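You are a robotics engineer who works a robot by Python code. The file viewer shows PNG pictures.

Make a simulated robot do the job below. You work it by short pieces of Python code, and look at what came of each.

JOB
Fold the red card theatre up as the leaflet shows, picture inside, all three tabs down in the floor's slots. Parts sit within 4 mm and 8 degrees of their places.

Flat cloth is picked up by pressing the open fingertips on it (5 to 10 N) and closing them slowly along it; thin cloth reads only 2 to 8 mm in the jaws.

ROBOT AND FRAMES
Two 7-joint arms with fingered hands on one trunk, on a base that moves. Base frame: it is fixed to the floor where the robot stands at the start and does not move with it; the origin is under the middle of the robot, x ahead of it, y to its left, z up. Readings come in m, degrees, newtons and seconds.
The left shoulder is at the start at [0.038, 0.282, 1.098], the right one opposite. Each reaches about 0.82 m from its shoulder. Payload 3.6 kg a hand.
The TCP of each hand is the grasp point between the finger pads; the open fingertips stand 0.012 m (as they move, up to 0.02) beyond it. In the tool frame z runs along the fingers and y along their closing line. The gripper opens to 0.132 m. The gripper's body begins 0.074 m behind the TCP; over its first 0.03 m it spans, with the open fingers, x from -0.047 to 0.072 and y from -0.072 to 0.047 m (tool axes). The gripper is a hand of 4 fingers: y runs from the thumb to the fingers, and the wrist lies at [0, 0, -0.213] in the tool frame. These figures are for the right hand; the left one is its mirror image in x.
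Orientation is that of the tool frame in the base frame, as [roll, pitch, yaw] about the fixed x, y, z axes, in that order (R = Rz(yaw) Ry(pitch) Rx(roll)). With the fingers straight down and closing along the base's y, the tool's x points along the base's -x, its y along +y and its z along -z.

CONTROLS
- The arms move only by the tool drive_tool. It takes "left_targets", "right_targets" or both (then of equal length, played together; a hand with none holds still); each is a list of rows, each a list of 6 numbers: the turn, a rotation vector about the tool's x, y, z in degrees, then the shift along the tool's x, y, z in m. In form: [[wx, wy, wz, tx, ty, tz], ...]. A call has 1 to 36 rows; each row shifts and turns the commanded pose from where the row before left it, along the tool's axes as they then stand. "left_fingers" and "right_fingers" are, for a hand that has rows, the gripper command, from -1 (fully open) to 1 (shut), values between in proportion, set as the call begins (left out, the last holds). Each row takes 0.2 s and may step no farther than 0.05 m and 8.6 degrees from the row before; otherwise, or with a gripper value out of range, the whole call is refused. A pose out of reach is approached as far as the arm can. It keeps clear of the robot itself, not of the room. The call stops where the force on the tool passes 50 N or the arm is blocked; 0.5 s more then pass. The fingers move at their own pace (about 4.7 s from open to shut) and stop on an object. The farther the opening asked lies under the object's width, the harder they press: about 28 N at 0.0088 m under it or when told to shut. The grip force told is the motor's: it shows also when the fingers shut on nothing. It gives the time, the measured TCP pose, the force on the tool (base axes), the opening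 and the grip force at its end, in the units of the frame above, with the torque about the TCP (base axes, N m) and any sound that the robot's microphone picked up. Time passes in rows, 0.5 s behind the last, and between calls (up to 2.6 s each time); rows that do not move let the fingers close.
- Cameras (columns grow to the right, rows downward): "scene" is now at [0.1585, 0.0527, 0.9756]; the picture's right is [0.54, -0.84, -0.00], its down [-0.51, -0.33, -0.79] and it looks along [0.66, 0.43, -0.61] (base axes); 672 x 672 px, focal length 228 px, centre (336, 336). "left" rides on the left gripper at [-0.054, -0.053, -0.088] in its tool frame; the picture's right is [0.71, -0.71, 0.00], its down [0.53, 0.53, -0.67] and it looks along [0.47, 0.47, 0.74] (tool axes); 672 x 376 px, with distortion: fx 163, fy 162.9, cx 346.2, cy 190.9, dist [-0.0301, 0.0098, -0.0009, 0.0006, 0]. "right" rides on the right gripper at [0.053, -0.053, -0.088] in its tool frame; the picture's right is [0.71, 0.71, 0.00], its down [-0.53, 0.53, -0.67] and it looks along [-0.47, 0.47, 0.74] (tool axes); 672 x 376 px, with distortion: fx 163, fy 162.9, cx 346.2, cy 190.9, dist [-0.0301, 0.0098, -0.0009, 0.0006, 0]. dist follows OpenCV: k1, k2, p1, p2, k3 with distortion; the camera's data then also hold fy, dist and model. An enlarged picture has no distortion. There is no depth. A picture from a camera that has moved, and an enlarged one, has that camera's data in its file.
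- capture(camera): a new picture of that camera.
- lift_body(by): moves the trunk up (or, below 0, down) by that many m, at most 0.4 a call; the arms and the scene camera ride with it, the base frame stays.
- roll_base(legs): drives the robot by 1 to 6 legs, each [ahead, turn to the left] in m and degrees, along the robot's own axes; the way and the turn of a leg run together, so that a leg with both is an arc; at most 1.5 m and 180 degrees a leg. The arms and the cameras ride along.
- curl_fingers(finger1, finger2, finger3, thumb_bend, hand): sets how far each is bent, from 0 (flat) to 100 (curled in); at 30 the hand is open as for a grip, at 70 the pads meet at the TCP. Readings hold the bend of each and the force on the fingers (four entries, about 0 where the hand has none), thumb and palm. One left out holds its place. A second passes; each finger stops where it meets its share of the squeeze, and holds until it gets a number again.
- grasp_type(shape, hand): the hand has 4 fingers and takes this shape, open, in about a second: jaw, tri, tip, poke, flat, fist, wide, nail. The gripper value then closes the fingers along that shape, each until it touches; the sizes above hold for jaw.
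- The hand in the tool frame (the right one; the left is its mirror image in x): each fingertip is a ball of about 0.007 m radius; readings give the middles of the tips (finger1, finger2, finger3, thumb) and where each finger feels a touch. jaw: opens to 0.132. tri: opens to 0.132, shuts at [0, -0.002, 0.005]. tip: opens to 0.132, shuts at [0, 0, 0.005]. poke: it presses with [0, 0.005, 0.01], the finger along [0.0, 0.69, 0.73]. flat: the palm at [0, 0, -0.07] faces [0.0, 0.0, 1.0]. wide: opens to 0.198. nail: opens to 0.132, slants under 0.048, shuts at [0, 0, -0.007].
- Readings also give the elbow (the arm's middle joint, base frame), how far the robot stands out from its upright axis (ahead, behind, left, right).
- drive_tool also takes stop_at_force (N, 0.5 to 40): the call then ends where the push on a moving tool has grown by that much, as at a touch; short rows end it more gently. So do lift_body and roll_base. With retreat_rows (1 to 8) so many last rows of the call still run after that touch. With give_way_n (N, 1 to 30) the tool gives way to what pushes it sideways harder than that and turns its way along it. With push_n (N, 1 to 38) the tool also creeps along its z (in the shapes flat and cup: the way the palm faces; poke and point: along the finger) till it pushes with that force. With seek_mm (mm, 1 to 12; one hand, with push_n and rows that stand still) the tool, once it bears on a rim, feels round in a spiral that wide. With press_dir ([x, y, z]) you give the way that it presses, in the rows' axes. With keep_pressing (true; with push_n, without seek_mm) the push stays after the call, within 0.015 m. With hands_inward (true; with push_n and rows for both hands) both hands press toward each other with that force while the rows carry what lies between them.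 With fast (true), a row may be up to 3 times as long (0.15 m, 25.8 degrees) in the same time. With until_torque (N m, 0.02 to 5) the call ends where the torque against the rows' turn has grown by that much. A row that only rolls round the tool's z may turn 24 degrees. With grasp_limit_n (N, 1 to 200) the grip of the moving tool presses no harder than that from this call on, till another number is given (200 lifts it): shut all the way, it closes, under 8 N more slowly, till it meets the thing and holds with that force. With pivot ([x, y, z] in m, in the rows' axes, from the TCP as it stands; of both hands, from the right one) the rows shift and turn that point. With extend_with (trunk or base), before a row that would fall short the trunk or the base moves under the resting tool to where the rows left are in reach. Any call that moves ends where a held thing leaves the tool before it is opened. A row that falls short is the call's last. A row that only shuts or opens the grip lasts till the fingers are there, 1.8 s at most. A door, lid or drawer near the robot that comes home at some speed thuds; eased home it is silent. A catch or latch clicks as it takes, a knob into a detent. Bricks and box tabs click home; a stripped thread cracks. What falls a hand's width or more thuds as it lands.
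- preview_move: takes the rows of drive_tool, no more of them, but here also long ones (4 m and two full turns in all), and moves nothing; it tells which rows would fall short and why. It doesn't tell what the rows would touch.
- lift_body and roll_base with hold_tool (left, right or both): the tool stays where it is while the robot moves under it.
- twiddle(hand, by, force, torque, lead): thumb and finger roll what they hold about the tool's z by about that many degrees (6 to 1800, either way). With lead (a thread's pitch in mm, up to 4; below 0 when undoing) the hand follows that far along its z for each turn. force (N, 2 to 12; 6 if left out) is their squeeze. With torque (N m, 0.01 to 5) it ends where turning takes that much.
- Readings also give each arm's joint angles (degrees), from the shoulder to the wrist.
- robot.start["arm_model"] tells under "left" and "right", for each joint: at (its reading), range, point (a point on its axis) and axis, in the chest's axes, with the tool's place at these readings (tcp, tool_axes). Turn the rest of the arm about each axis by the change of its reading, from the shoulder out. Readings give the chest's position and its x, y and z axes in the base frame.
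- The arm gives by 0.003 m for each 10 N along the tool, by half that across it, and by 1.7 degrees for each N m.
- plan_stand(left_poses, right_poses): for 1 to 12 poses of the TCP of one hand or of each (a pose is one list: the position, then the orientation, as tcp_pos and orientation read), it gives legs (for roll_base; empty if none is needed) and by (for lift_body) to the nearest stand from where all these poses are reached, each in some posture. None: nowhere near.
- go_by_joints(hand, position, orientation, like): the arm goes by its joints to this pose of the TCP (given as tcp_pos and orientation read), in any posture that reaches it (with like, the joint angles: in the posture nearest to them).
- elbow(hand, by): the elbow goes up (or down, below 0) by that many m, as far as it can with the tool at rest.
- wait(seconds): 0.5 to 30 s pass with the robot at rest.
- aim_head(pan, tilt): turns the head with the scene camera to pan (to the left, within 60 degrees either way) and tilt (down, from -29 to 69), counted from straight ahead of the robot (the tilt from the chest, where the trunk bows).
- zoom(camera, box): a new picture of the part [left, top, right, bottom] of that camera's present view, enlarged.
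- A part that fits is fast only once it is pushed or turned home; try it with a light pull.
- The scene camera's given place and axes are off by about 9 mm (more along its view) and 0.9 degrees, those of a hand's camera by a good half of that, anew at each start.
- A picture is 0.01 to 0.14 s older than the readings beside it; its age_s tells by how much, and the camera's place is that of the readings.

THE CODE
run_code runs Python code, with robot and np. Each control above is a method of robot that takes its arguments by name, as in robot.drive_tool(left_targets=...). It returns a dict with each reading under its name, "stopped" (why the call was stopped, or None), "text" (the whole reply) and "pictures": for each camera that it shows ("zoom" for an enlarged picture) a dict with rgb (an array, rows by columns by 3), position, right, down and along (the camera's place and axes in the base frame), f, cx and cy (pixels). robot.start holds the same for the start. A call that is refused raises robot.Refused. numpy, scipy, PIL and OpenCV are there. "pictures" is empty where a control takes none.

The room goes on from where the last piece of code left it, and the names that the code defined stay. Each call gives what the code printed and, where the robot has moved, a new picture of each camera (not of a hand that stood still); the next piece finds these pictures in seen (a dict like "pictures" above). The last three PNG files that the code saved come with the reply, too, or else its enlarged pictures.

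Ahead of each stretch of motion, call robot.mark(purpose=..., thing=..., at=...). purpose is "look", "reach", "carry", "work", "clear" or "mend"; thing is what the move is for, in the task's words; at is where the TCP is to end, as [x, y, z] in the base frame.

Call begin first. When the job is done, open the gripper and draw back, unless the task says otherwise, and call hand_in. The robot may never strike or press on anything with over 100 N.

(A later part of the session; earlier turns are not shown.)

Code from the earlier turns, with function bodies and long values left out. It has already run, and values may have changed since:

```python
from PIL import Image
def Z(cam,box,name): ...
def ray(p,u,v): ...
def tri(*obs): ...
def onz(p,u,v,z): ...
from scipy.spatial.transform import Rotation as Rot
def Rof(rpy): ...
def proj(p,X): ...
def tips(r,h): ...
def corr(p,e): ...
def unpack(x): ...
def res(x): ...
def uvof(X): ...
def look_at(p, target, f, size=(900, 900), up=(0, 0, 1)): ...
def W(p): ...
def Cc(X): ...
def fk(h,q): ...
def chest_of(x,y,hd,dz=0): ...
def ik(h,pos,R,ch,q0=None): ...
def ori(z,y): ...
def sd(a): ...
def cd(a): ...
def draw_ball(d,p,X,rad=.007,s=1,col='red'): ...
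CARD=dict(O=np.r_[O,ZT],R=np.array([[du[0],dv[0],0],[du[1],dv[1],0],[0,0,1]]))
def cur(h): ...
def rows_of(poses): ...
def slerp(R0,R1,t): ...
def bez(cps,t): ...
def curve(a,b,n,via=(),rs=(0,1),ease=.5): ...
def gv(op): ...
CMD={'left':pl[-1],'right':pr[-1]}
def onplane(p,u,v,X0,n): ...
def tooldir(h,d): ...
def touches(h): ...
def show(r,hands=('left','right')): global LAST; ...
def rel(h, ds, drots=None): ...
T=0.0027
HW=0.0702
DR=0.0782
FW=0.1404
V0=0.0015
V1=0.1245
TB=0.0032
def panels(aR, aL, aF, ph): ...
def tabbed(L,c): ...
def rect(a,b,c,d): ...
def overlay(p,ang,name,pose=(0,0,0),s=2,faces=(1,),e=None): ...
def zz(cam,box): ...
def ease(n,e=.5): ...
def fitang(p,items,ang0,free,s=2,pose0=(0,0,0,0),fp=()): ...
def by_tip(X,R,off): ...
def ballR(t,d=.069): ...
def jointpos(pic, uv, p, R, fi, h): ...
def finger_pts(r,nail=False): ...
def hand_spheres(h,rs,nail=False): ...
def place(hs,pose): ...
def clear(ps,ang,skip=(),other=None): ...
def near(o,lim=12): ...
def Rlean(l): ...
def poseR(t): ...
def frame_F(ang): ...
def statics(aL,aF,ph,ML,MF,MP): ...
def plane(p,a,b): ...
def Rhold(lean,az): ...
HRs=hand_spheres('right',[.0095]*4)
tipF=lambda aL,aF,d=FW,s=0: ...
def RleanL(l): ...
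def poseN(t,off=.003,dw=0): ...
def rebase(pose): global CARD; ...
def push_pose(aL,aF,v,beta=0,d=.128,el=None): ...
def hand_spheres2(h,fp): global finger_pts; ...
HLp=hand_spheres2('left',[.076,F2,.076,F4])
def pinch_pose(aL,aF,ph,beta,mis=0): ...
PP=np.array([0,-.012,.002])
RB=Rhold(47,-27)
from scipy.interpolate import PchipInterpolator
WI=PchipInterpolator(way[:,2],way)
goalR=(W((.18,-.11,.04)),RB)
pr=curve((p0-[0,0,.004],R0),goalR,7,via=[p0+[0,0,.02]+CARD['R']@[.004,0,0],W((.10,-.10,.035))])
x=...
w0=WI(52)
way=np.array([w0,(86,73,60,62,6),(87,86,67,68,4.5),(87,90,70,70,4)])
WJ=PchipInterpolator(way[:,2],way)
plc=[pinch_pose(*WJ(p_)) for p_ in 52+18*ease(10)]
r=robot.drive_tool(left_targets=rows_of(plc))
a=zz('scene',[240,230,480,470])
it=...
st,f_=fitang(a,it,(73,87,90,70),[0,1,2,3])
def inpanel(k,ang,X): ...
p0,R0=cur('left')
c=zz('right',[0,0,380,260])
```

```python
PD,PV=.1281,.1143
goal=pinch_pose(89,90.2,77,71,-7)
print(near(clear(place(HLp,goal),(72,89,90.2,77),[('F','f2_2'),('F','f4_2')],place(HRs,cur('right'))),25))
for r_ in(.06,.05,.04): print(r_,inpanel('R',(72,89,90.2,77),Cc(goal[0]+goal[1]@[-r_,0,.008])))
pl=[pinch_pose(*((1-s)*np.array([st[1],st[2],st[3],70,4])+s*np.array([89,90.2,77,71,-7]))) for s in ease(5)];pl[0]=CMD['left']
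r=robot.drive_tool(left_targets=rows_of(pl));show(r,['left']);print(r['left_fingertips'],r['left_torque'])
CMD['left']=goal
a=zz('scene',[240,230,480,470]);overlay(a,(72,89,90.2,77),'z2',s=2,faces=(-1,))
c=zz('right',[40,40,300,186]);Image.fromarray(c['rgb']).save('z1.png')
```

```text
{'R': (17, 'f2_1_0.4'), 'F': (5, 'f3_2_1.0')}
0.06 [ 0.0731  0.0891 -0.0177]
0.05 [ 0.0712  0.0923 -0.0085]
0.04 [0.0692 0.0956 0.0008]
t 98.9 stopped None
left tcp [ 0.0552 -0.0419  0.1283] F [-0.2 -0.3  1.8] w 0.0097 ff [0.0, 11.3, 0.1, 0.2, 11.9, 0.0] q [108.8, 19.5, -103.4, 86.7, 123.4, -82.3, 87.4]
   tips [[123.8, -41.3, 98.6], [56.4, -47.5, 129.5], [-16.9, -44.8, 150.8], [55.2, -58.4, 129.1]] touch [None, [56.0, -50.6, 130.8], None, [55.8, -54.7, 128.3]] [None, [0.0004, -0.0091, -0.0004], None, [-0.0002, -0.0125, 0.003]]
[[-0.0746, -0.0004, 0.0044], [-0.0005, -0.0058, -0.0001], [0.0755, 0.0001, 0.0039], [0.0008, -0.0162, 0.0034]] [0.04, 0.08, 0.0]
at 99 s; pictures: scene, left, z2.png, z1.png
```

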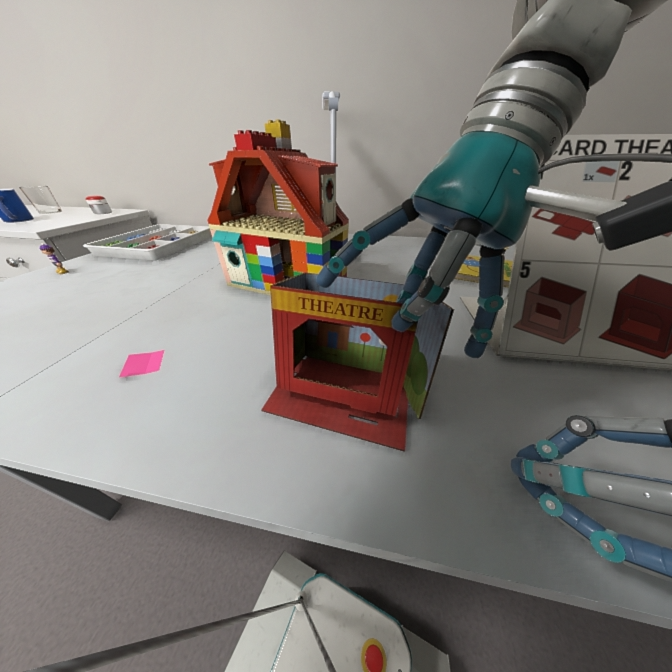

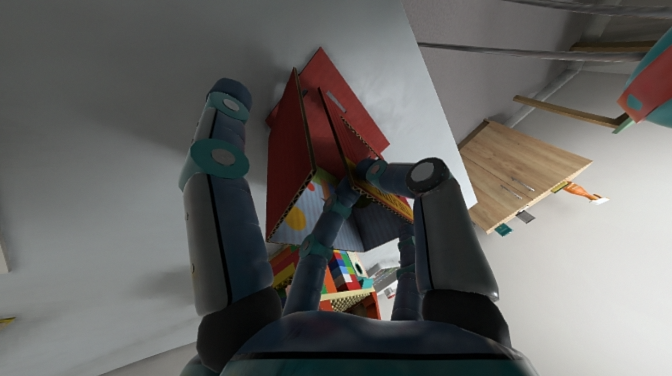

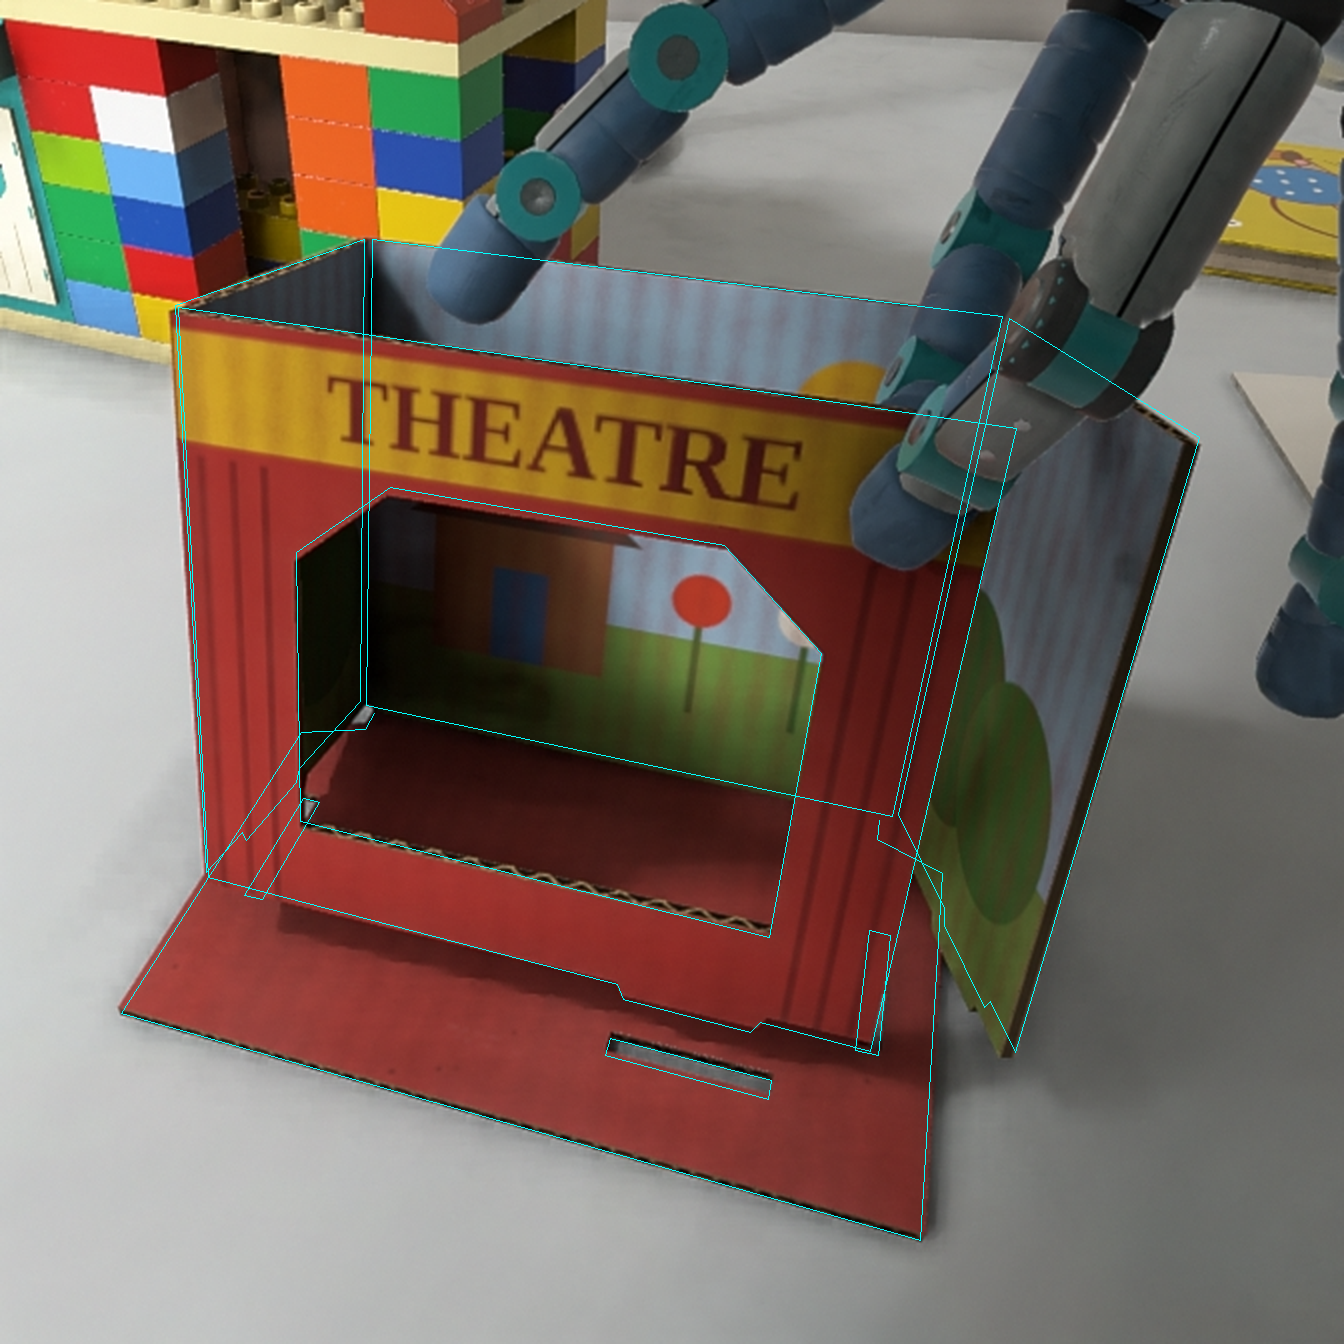

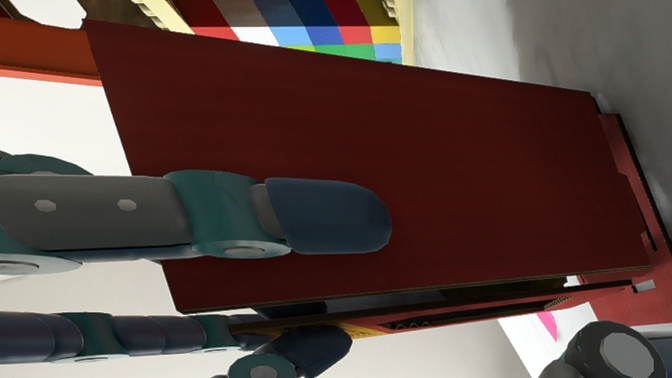

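```python
robot.mark(purpose='work',thing='push the right side wall square',at=cur('left')[0].tolist())
r=robot.curl_fingers(finger1=54,hand='left');show(r,['left']);print(r['left_fingertips'],r['left_bend'],r['left_shape'])
a=zz('scene',[240,230,480,470]);overlay(a,(85,89,90.2,77),'z2',s=2,faces=(-1,))
```

```text
t 99.8 stopped None
   left_mean force [0.17, -0.2, 1.87]
   right_mean force [-0.02, -0.18, -0.2]
left tcp [ 0.0555 -0.0423  0.1282] F [-1.2 -0.7  1.5] w 0.0409 ff [0.0, 11.3, 0.0, 0.0, 11.6, 0.0] q [108.8, 19.4, -103.4, 86.7, 123.5, -82.4, 87.4]
   tips [[102.7, -43.4, 101.0], [56.6, -47.8, 129.4], [-16.6, -45.0, 150.8], [55.4, -58.8, 129.0]] touch [None, [56.6, -52.2, 130.5], None, [56.0, -54.9, 128.5]] [None, [0.0, -0.0103, 0.0], None, [-0.0001, -0.0124, 0.0027]]
[[-0.0537, -0.0001, 0.0094], [-0.0005, -0.0058, -0.0001], [0.0755, 0.0001, 0.0039], [0.0008, -0.0162, 0.0034]] [41.0, 76.0, 27.0, 62.0] fingers
at 100 s; pictures: scene, left, z2.png
```

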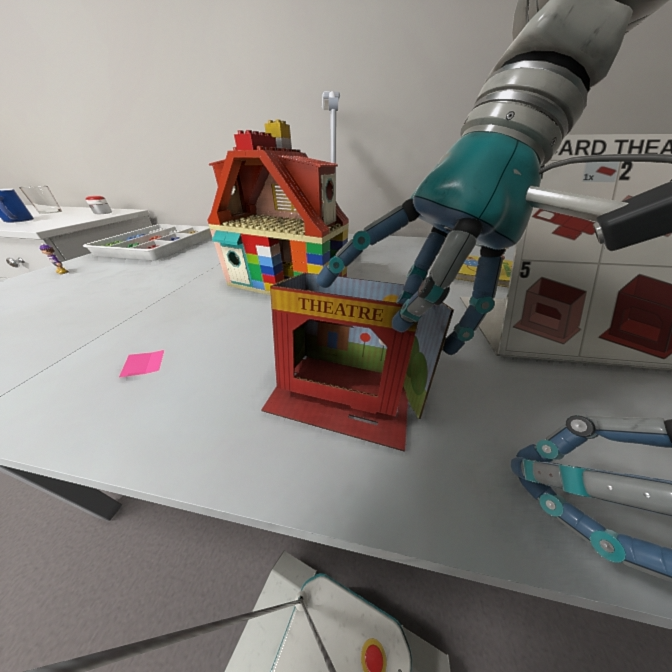

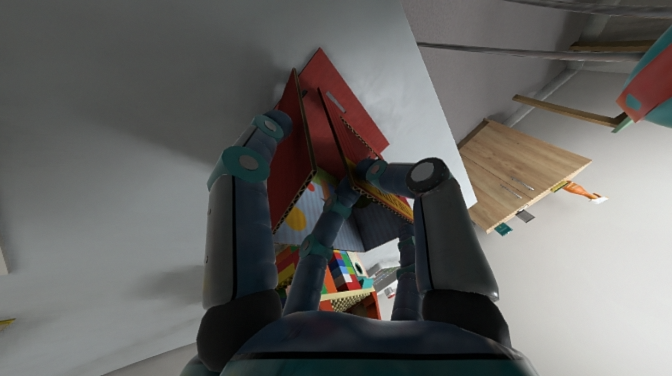

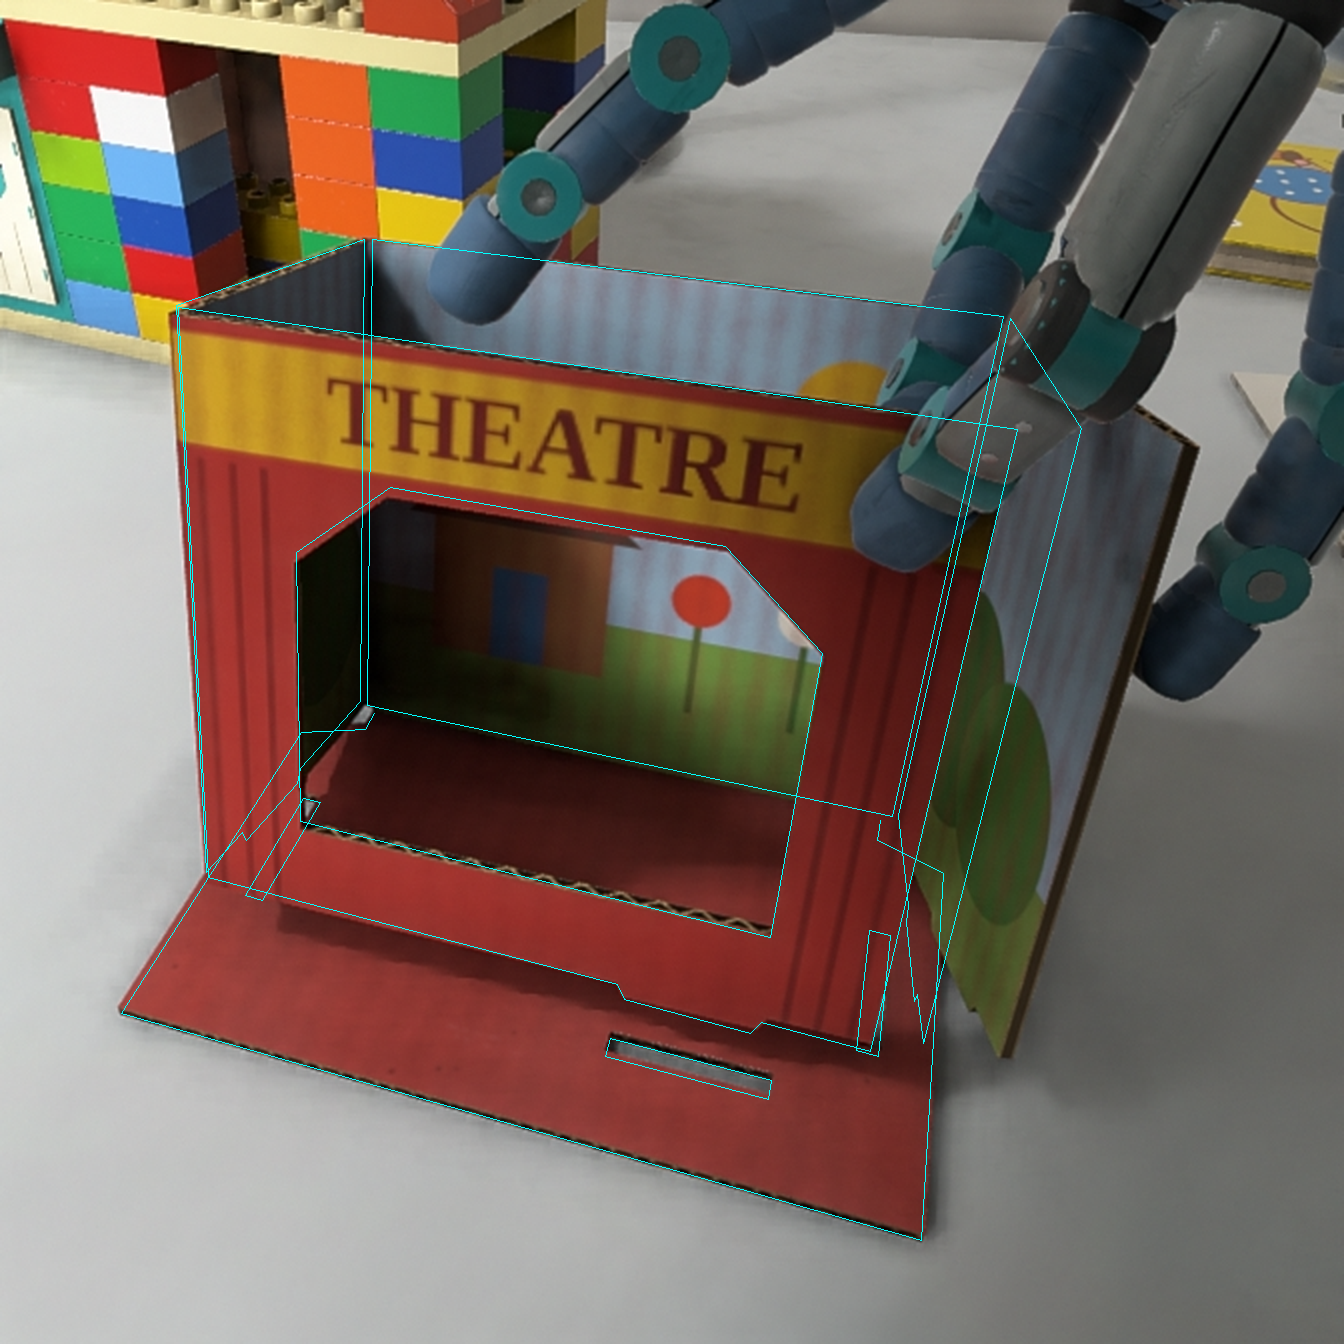

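```python
r=robot.wait(seconds=0.8);show(r,['left']);print(r['left_fingertips'],r['left_bend'])
a=zz('scene',[240,230,480,470]);overlay(a,(85,89,90.2,77),'z2',s=2,faces=(-1,))
c=zz('left',[260,40,440,260]);Image.fromarray(c['rgb']).resize((1344,756),Image.LANCZOS).save('z1.png')
```

```text
t 100.6 stopped None
   left_mean force [-0.08, -0.25, 1.6]
   right_mean force [0.2, -0.37, 0.19]
left tcp [ 0.0556 -0.0422  0.1283] F [ 0.4 -0.   1.3] w 0.0377 ff [0.2, 11.2, 0.0, 0.1, 11.6, 0.0] q [108.8, 19.4, -103.4, 86.7, 123.5, -82.4, 87.4]
   tips [[99.3, -43.8, 100.3], [56.8, -47.8, 129.5], [-16.5, -44.9, 150.9], [55.5, -58.8, 129.1]] touch [None, [56.8, -51.8, 130.4], None, [55.6, -54.9, 128.3]] [None, [-0.0001, -0.0099, 0.0001], None, [0.0003, -0.0123, 0.0031]]
[[-0.0506, 0.0, 0.0115], [-0.0005, -0.0058, -0.0001], [0.0755, 0.0001, 0.0039], [0.0008, -0.0162, 0.0034]] [43.0, 76.0, 27.0, 62.0]
at 101 s; pictures: scene, left, z2.png, z1.png
```

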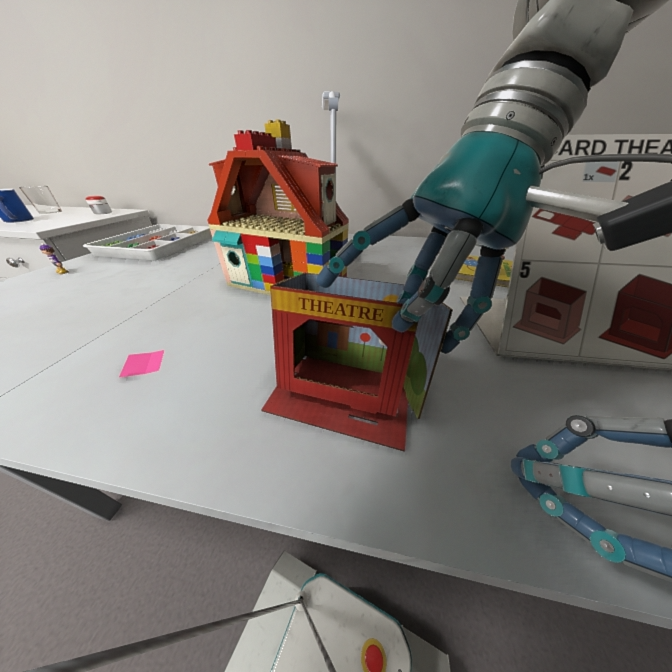

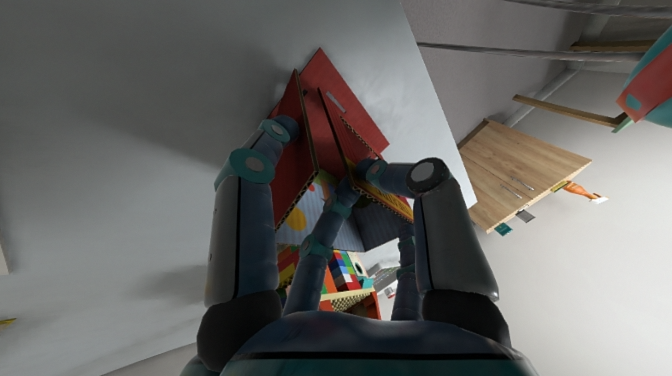

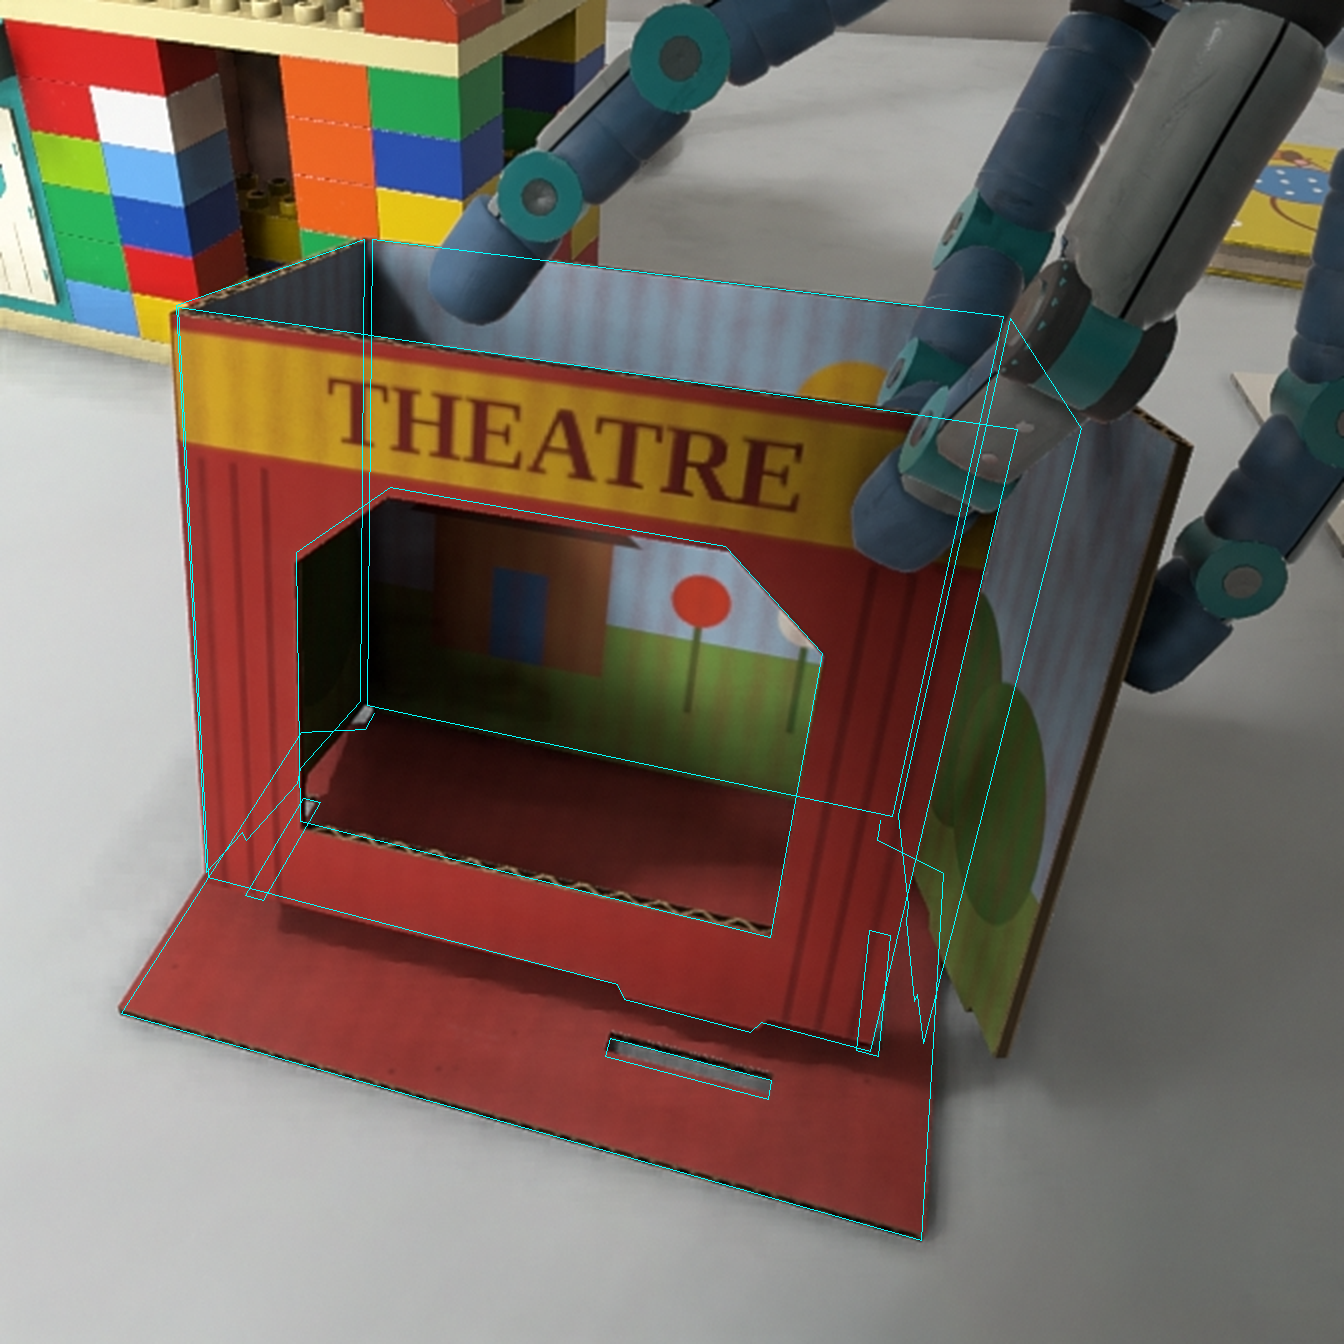

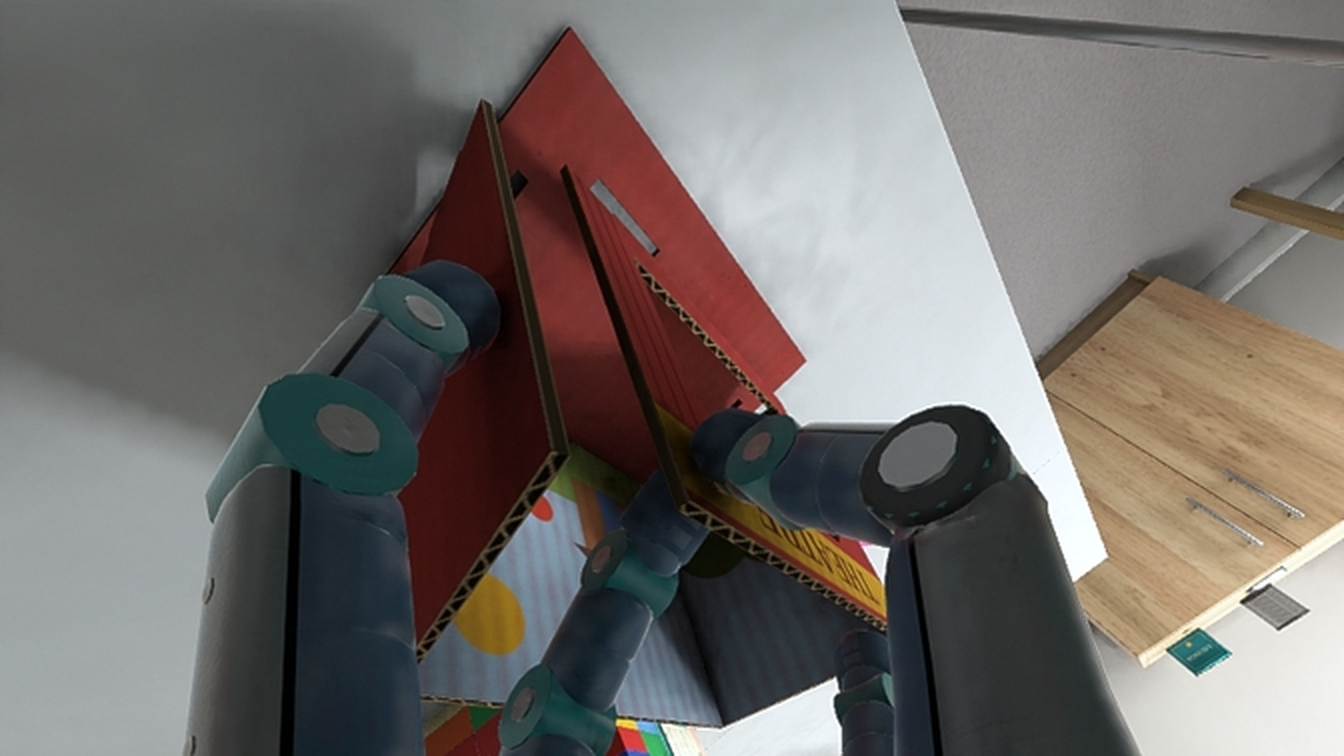

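```python
for i in range(2):
    r=robot.wait(seconds=0.8);show(r,[]);print(r['left_fingertips'],r['left_bend'],r['left_finger forces'])
a=zz('scene',[370,270,490,390]);Image.fromarray(a['rgb']).save('z2.png')
```

```text
t 101.4 stopped None
   left_mean force [-0.07, -0.18, 1.05]
   right_mean force [-0.17, -0.05, 0.32]
[[-0.0506, 0.0, 0.0115], [-0.0005, -0.0058, -0.0001], [0.0755, 0.0001, 0.0039], [0.0008, -0.0162, 0.0034]] [43.0, 76.0, 27.0, 62.0] [0.2, 11.4, 0.1, 0.0, 11.6, 0.0]
t 102.2 stopped None
   left_mean force [0.06, -0.45, 1.39]
   right_mean force [0.09, -0.04, -0.06]
[[-0.0506, 0.0, 0.0115], [-0.0005, -0.0058, -0.0001], [0.0755, 0.0001, 0.0039], [0.0008, -0.0162, 0.0034]] [43.0, 76.0, 27.0, 62.0] [0.1, 11.3, 0.0, 0.1, 11.6, 0.0]
at 102 s; pictures: scene, z2.png
```

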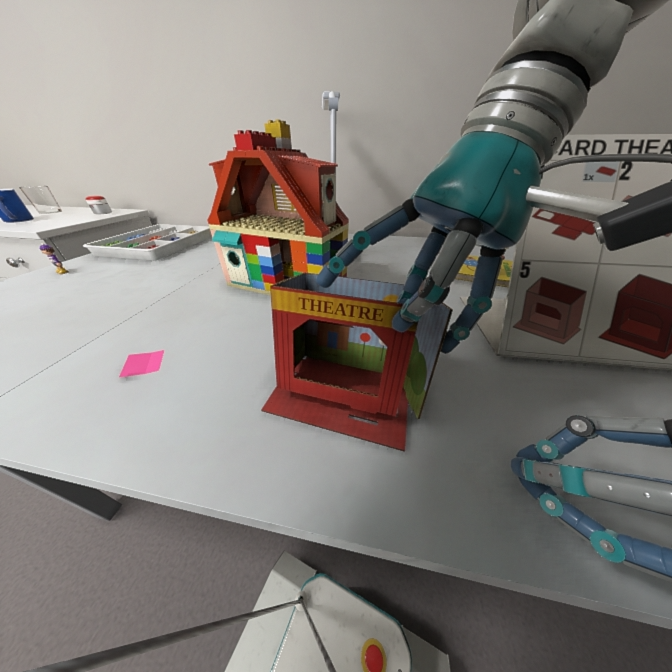

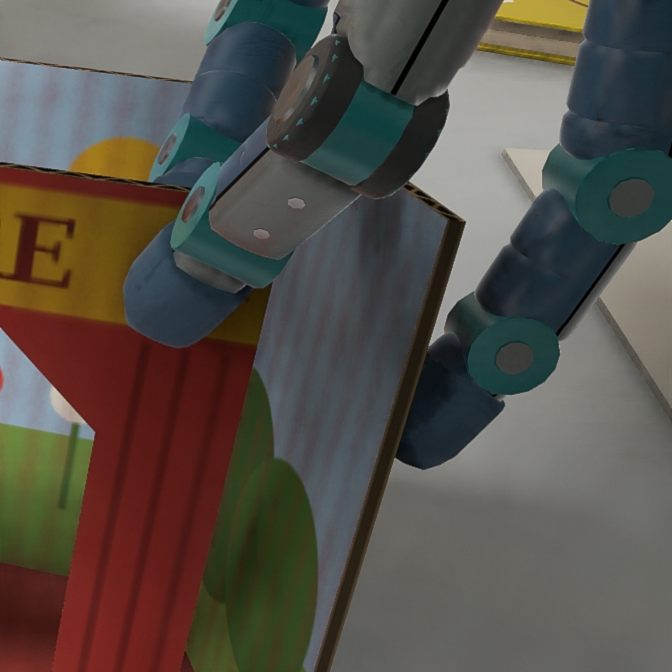

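```python
r=robot.curl_fingers(finger1=54,hand='left');show(r,['left']);print(r['left_fingertips'],r['left_bend'],r['left_shape']);print(r['text'][:900])
a=zz('scene',[370,270,490,390]);Image.fromarray(a['rgb']).save('z2.png')
```

```text
t 103.1 stopped None
   left_mean force [0.3, -0.3, 1.4]
   right_mean force [0.01, -0.08, -0.39]
left tcp [ 0.0555 -0.0422  0.1283] F [0.3 0.4 1.1] w 0.0307 ff [0.3, 11.3, 0.0, 0.0, 11.7, 0.1] q [108.8, 19.4, -103.4, 86.6, 123.5, -82.4, 87.4]
   tips [[91.4, -43.7, 106.1], [56.7, -47.8, 129.5], [-16.5, -45.0, 150.9], [55.4, -58.7, 129.1]] touch [None, [56.5, -51.4, 130.9], None, [55.7, -54.7, 128.2]] [None, [0.0002, -0.0096, -0.0004], None, [0.0001, -0.0121, 0.0031]]
[[-0.0413, -0.0004, 0.0087], [-0.0005, -0.0058, -0.0001], [0.0755, 0.0001, 0.0039], [0.0008, -0.0162, 0.0034]] [48.0, 76.0, 27.0, 62.0] fingers
time_s: 103.1
left_tcp_pos: [0.4567, 0.2738, 0.8674]
left_orientation: [-166.2, -20.3, 122.5]
left_ft_force: [0.5, -0.1, 1.1]
left_mean force: [0.3, -0.3, 1.4]
left_torque: [-0.01, 0.06, -0.05]
left_gripper_width: 0.0307
left_finger_force: 11.8
left_shape: fingers
left_bend: [48.0, 76.0, 27.0, 62.0]
left_finger forces: [0.3, 11.3, 0.0, 0.0, 11.7, 0.1]
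left_fingertips: [[-0.0413, -0.0004, 0.0087], [-0.0005, -0.0058, -0.0001], [0.0755, 0.0001, 0.0039], [0.0008, -0.0162, 0.0034]]
left_touch: [-, [0.0002, -0.0096, -0.0004], -, [0.0001, -0.0121, 0.0031]]
left_joint angles: [108.8, 19.4, -103.4, 86.6, 123.5, -82.4, 87.4]
left_elbow: [0.3717, 0.4409, 1.1874]
right_tcp_pos: [0.4647, 0.1324, 0.779]
right_orientation: [-143.5, 31.1, -30.8]
right_ft_force: [0.7, 0.9, 0.6]
right_mean force: [0.01, -0.08, -0.39]
right_torque: [0.0, 0.02, -0.02]
right_gripper_width: 0.0
right_finger_force: 0.0
right_s
at 103 s; pictures: scene, left, z2.png
```

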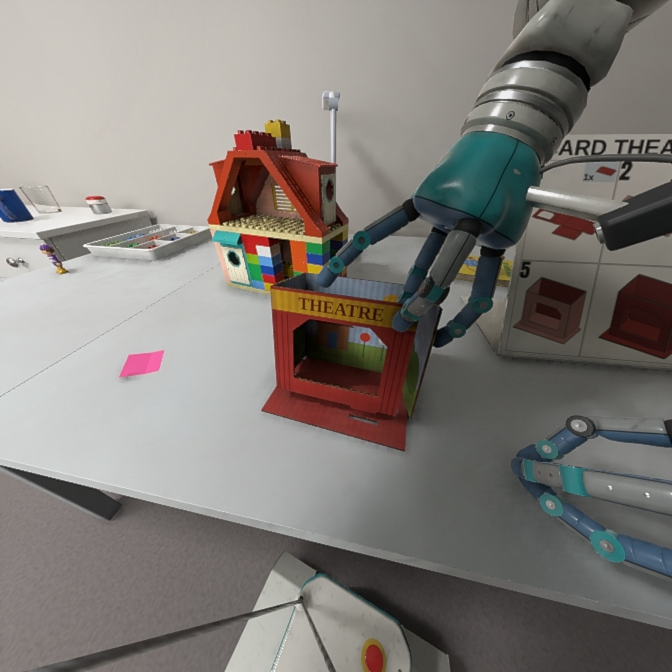

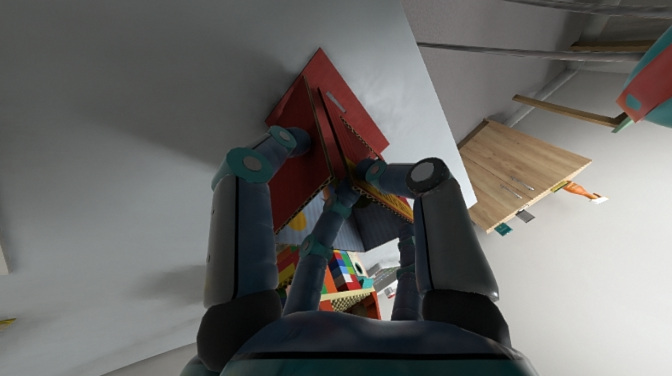

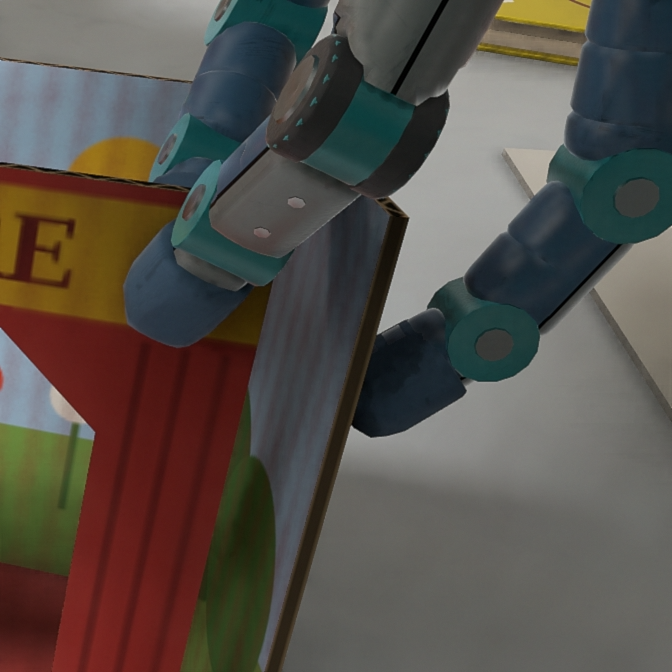

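```python
r=robot.wait(seconds=0.5);show(r,[]);print(r['left_fingertips'],r['left_bend'],r['left_finger forces'])
a=zz('scene',[370,270,490,390]);Image.fromarray(a['rgb']).save('z2.png')
c=zz('left',[260,40,440,260]);Image.fromarray(c['rgb']).resize((1344,756),Image.LANCZOS).save('z1.png')
```

```text
t 103.8 stopped None
   left_mean force [-0.32, 0.08, 1.51]
   right_mean force [0.51, -0.06, -0.18]
[[-0.0407, 0.0, 0.0077], [-0.0005, -0.0058, -0.0001], [0.0755, 0.0001, 0.0039], [0.0008, -0.0162, 0.0034]] [49.0, 76.0, 27.0, 62.0] [0.3, 11.4, 0.0, 0.1, 11.8, 0.0]
at 104 s; pictures: scene, z2.png, z1.png
```

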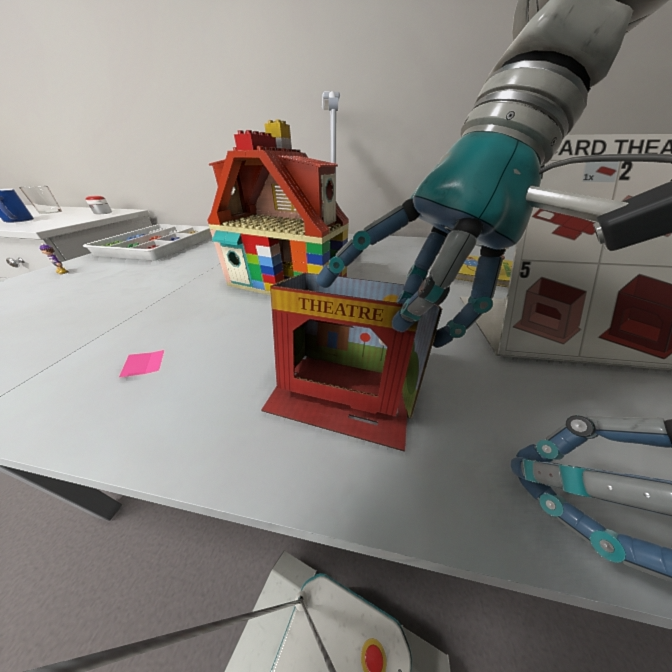

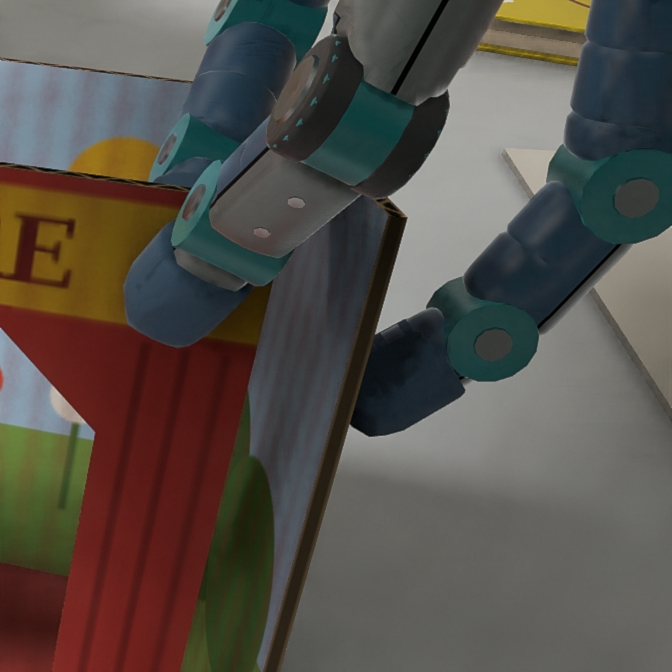

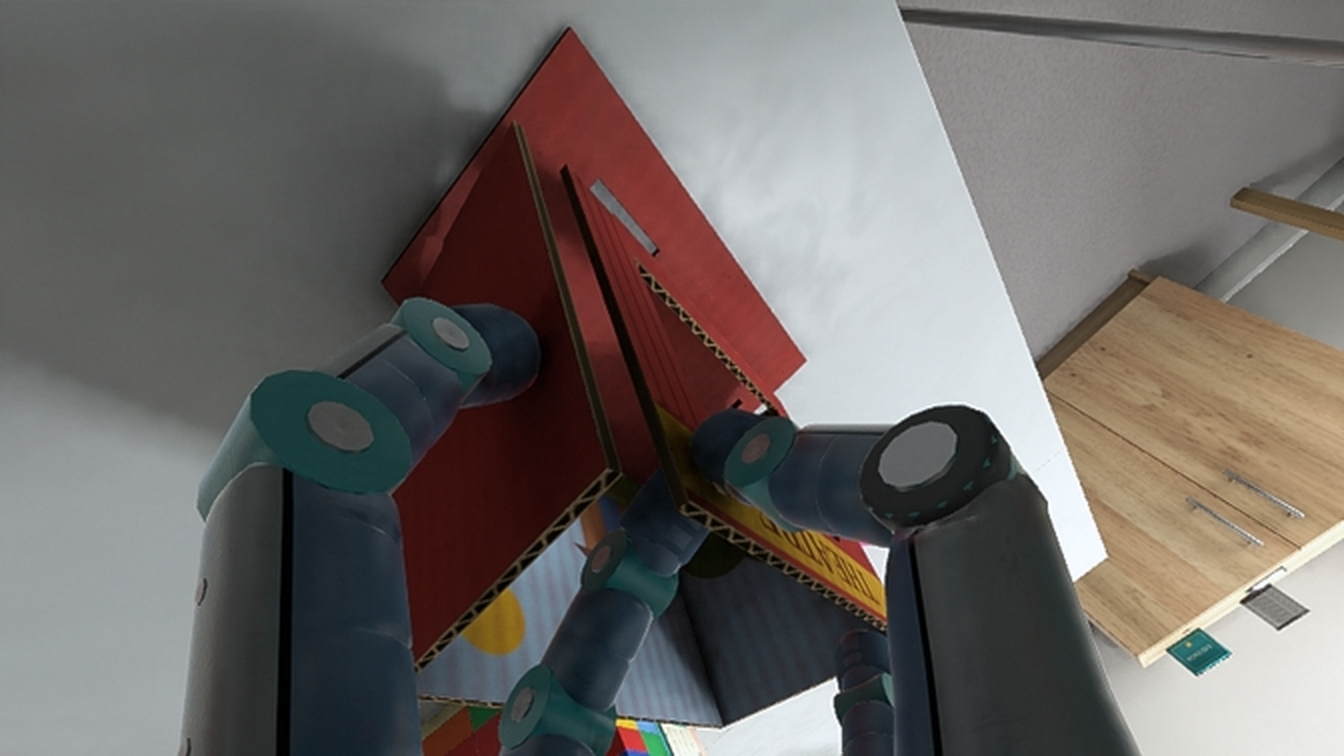

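```python
a=zz('scene',[250,260,460,470]);Image.fromarray(a['rgb']).resize((1344,1344),Image.LANCZOS).save('z2.png')
ph=77.6;Rp=Rot.from_rotvec([ph,0,0],degrees=True).as_matrix()
def top(p,uv,s=2):
    X=Cc(onplane(p,uv[0]/s,uv[1]/s,W(np.array([0,0,T/2])+Rp@[0,V1,0]),CARD['R']@Rp[:,1]));return (1000*(Rp.T@(X-[0,0,T/2]))[[0,2]]).round(1)
print('wall end',top(c,(608,470)),top(c,(620,475)),'wall',top(c,(418,668)),'front end',top(c,(681,512)),top(c,(689,505)),'front far',top(c,(884,622)),'back corner',top(c,(720,724)))
c2=zz('left',[310,160,380,210]);Image.fromarray(c2['rgb']).save('z1.png')
c3=zz('right',[80,110,300,186]);Image.fromarray(c3['rgb']).resize((1344,756),Image.LANCZOS).save('z3.png')
```

```text
wall end [84.8 78.2] [82.6 78.5] wall [70.5 11.9] front end [66.8 78.5] [67.2 80.5] front far [-38.9  82.4] back corner [-73.7  -0.4]
at 104 s; pictures: z2.png, z1.png, z3.png
```

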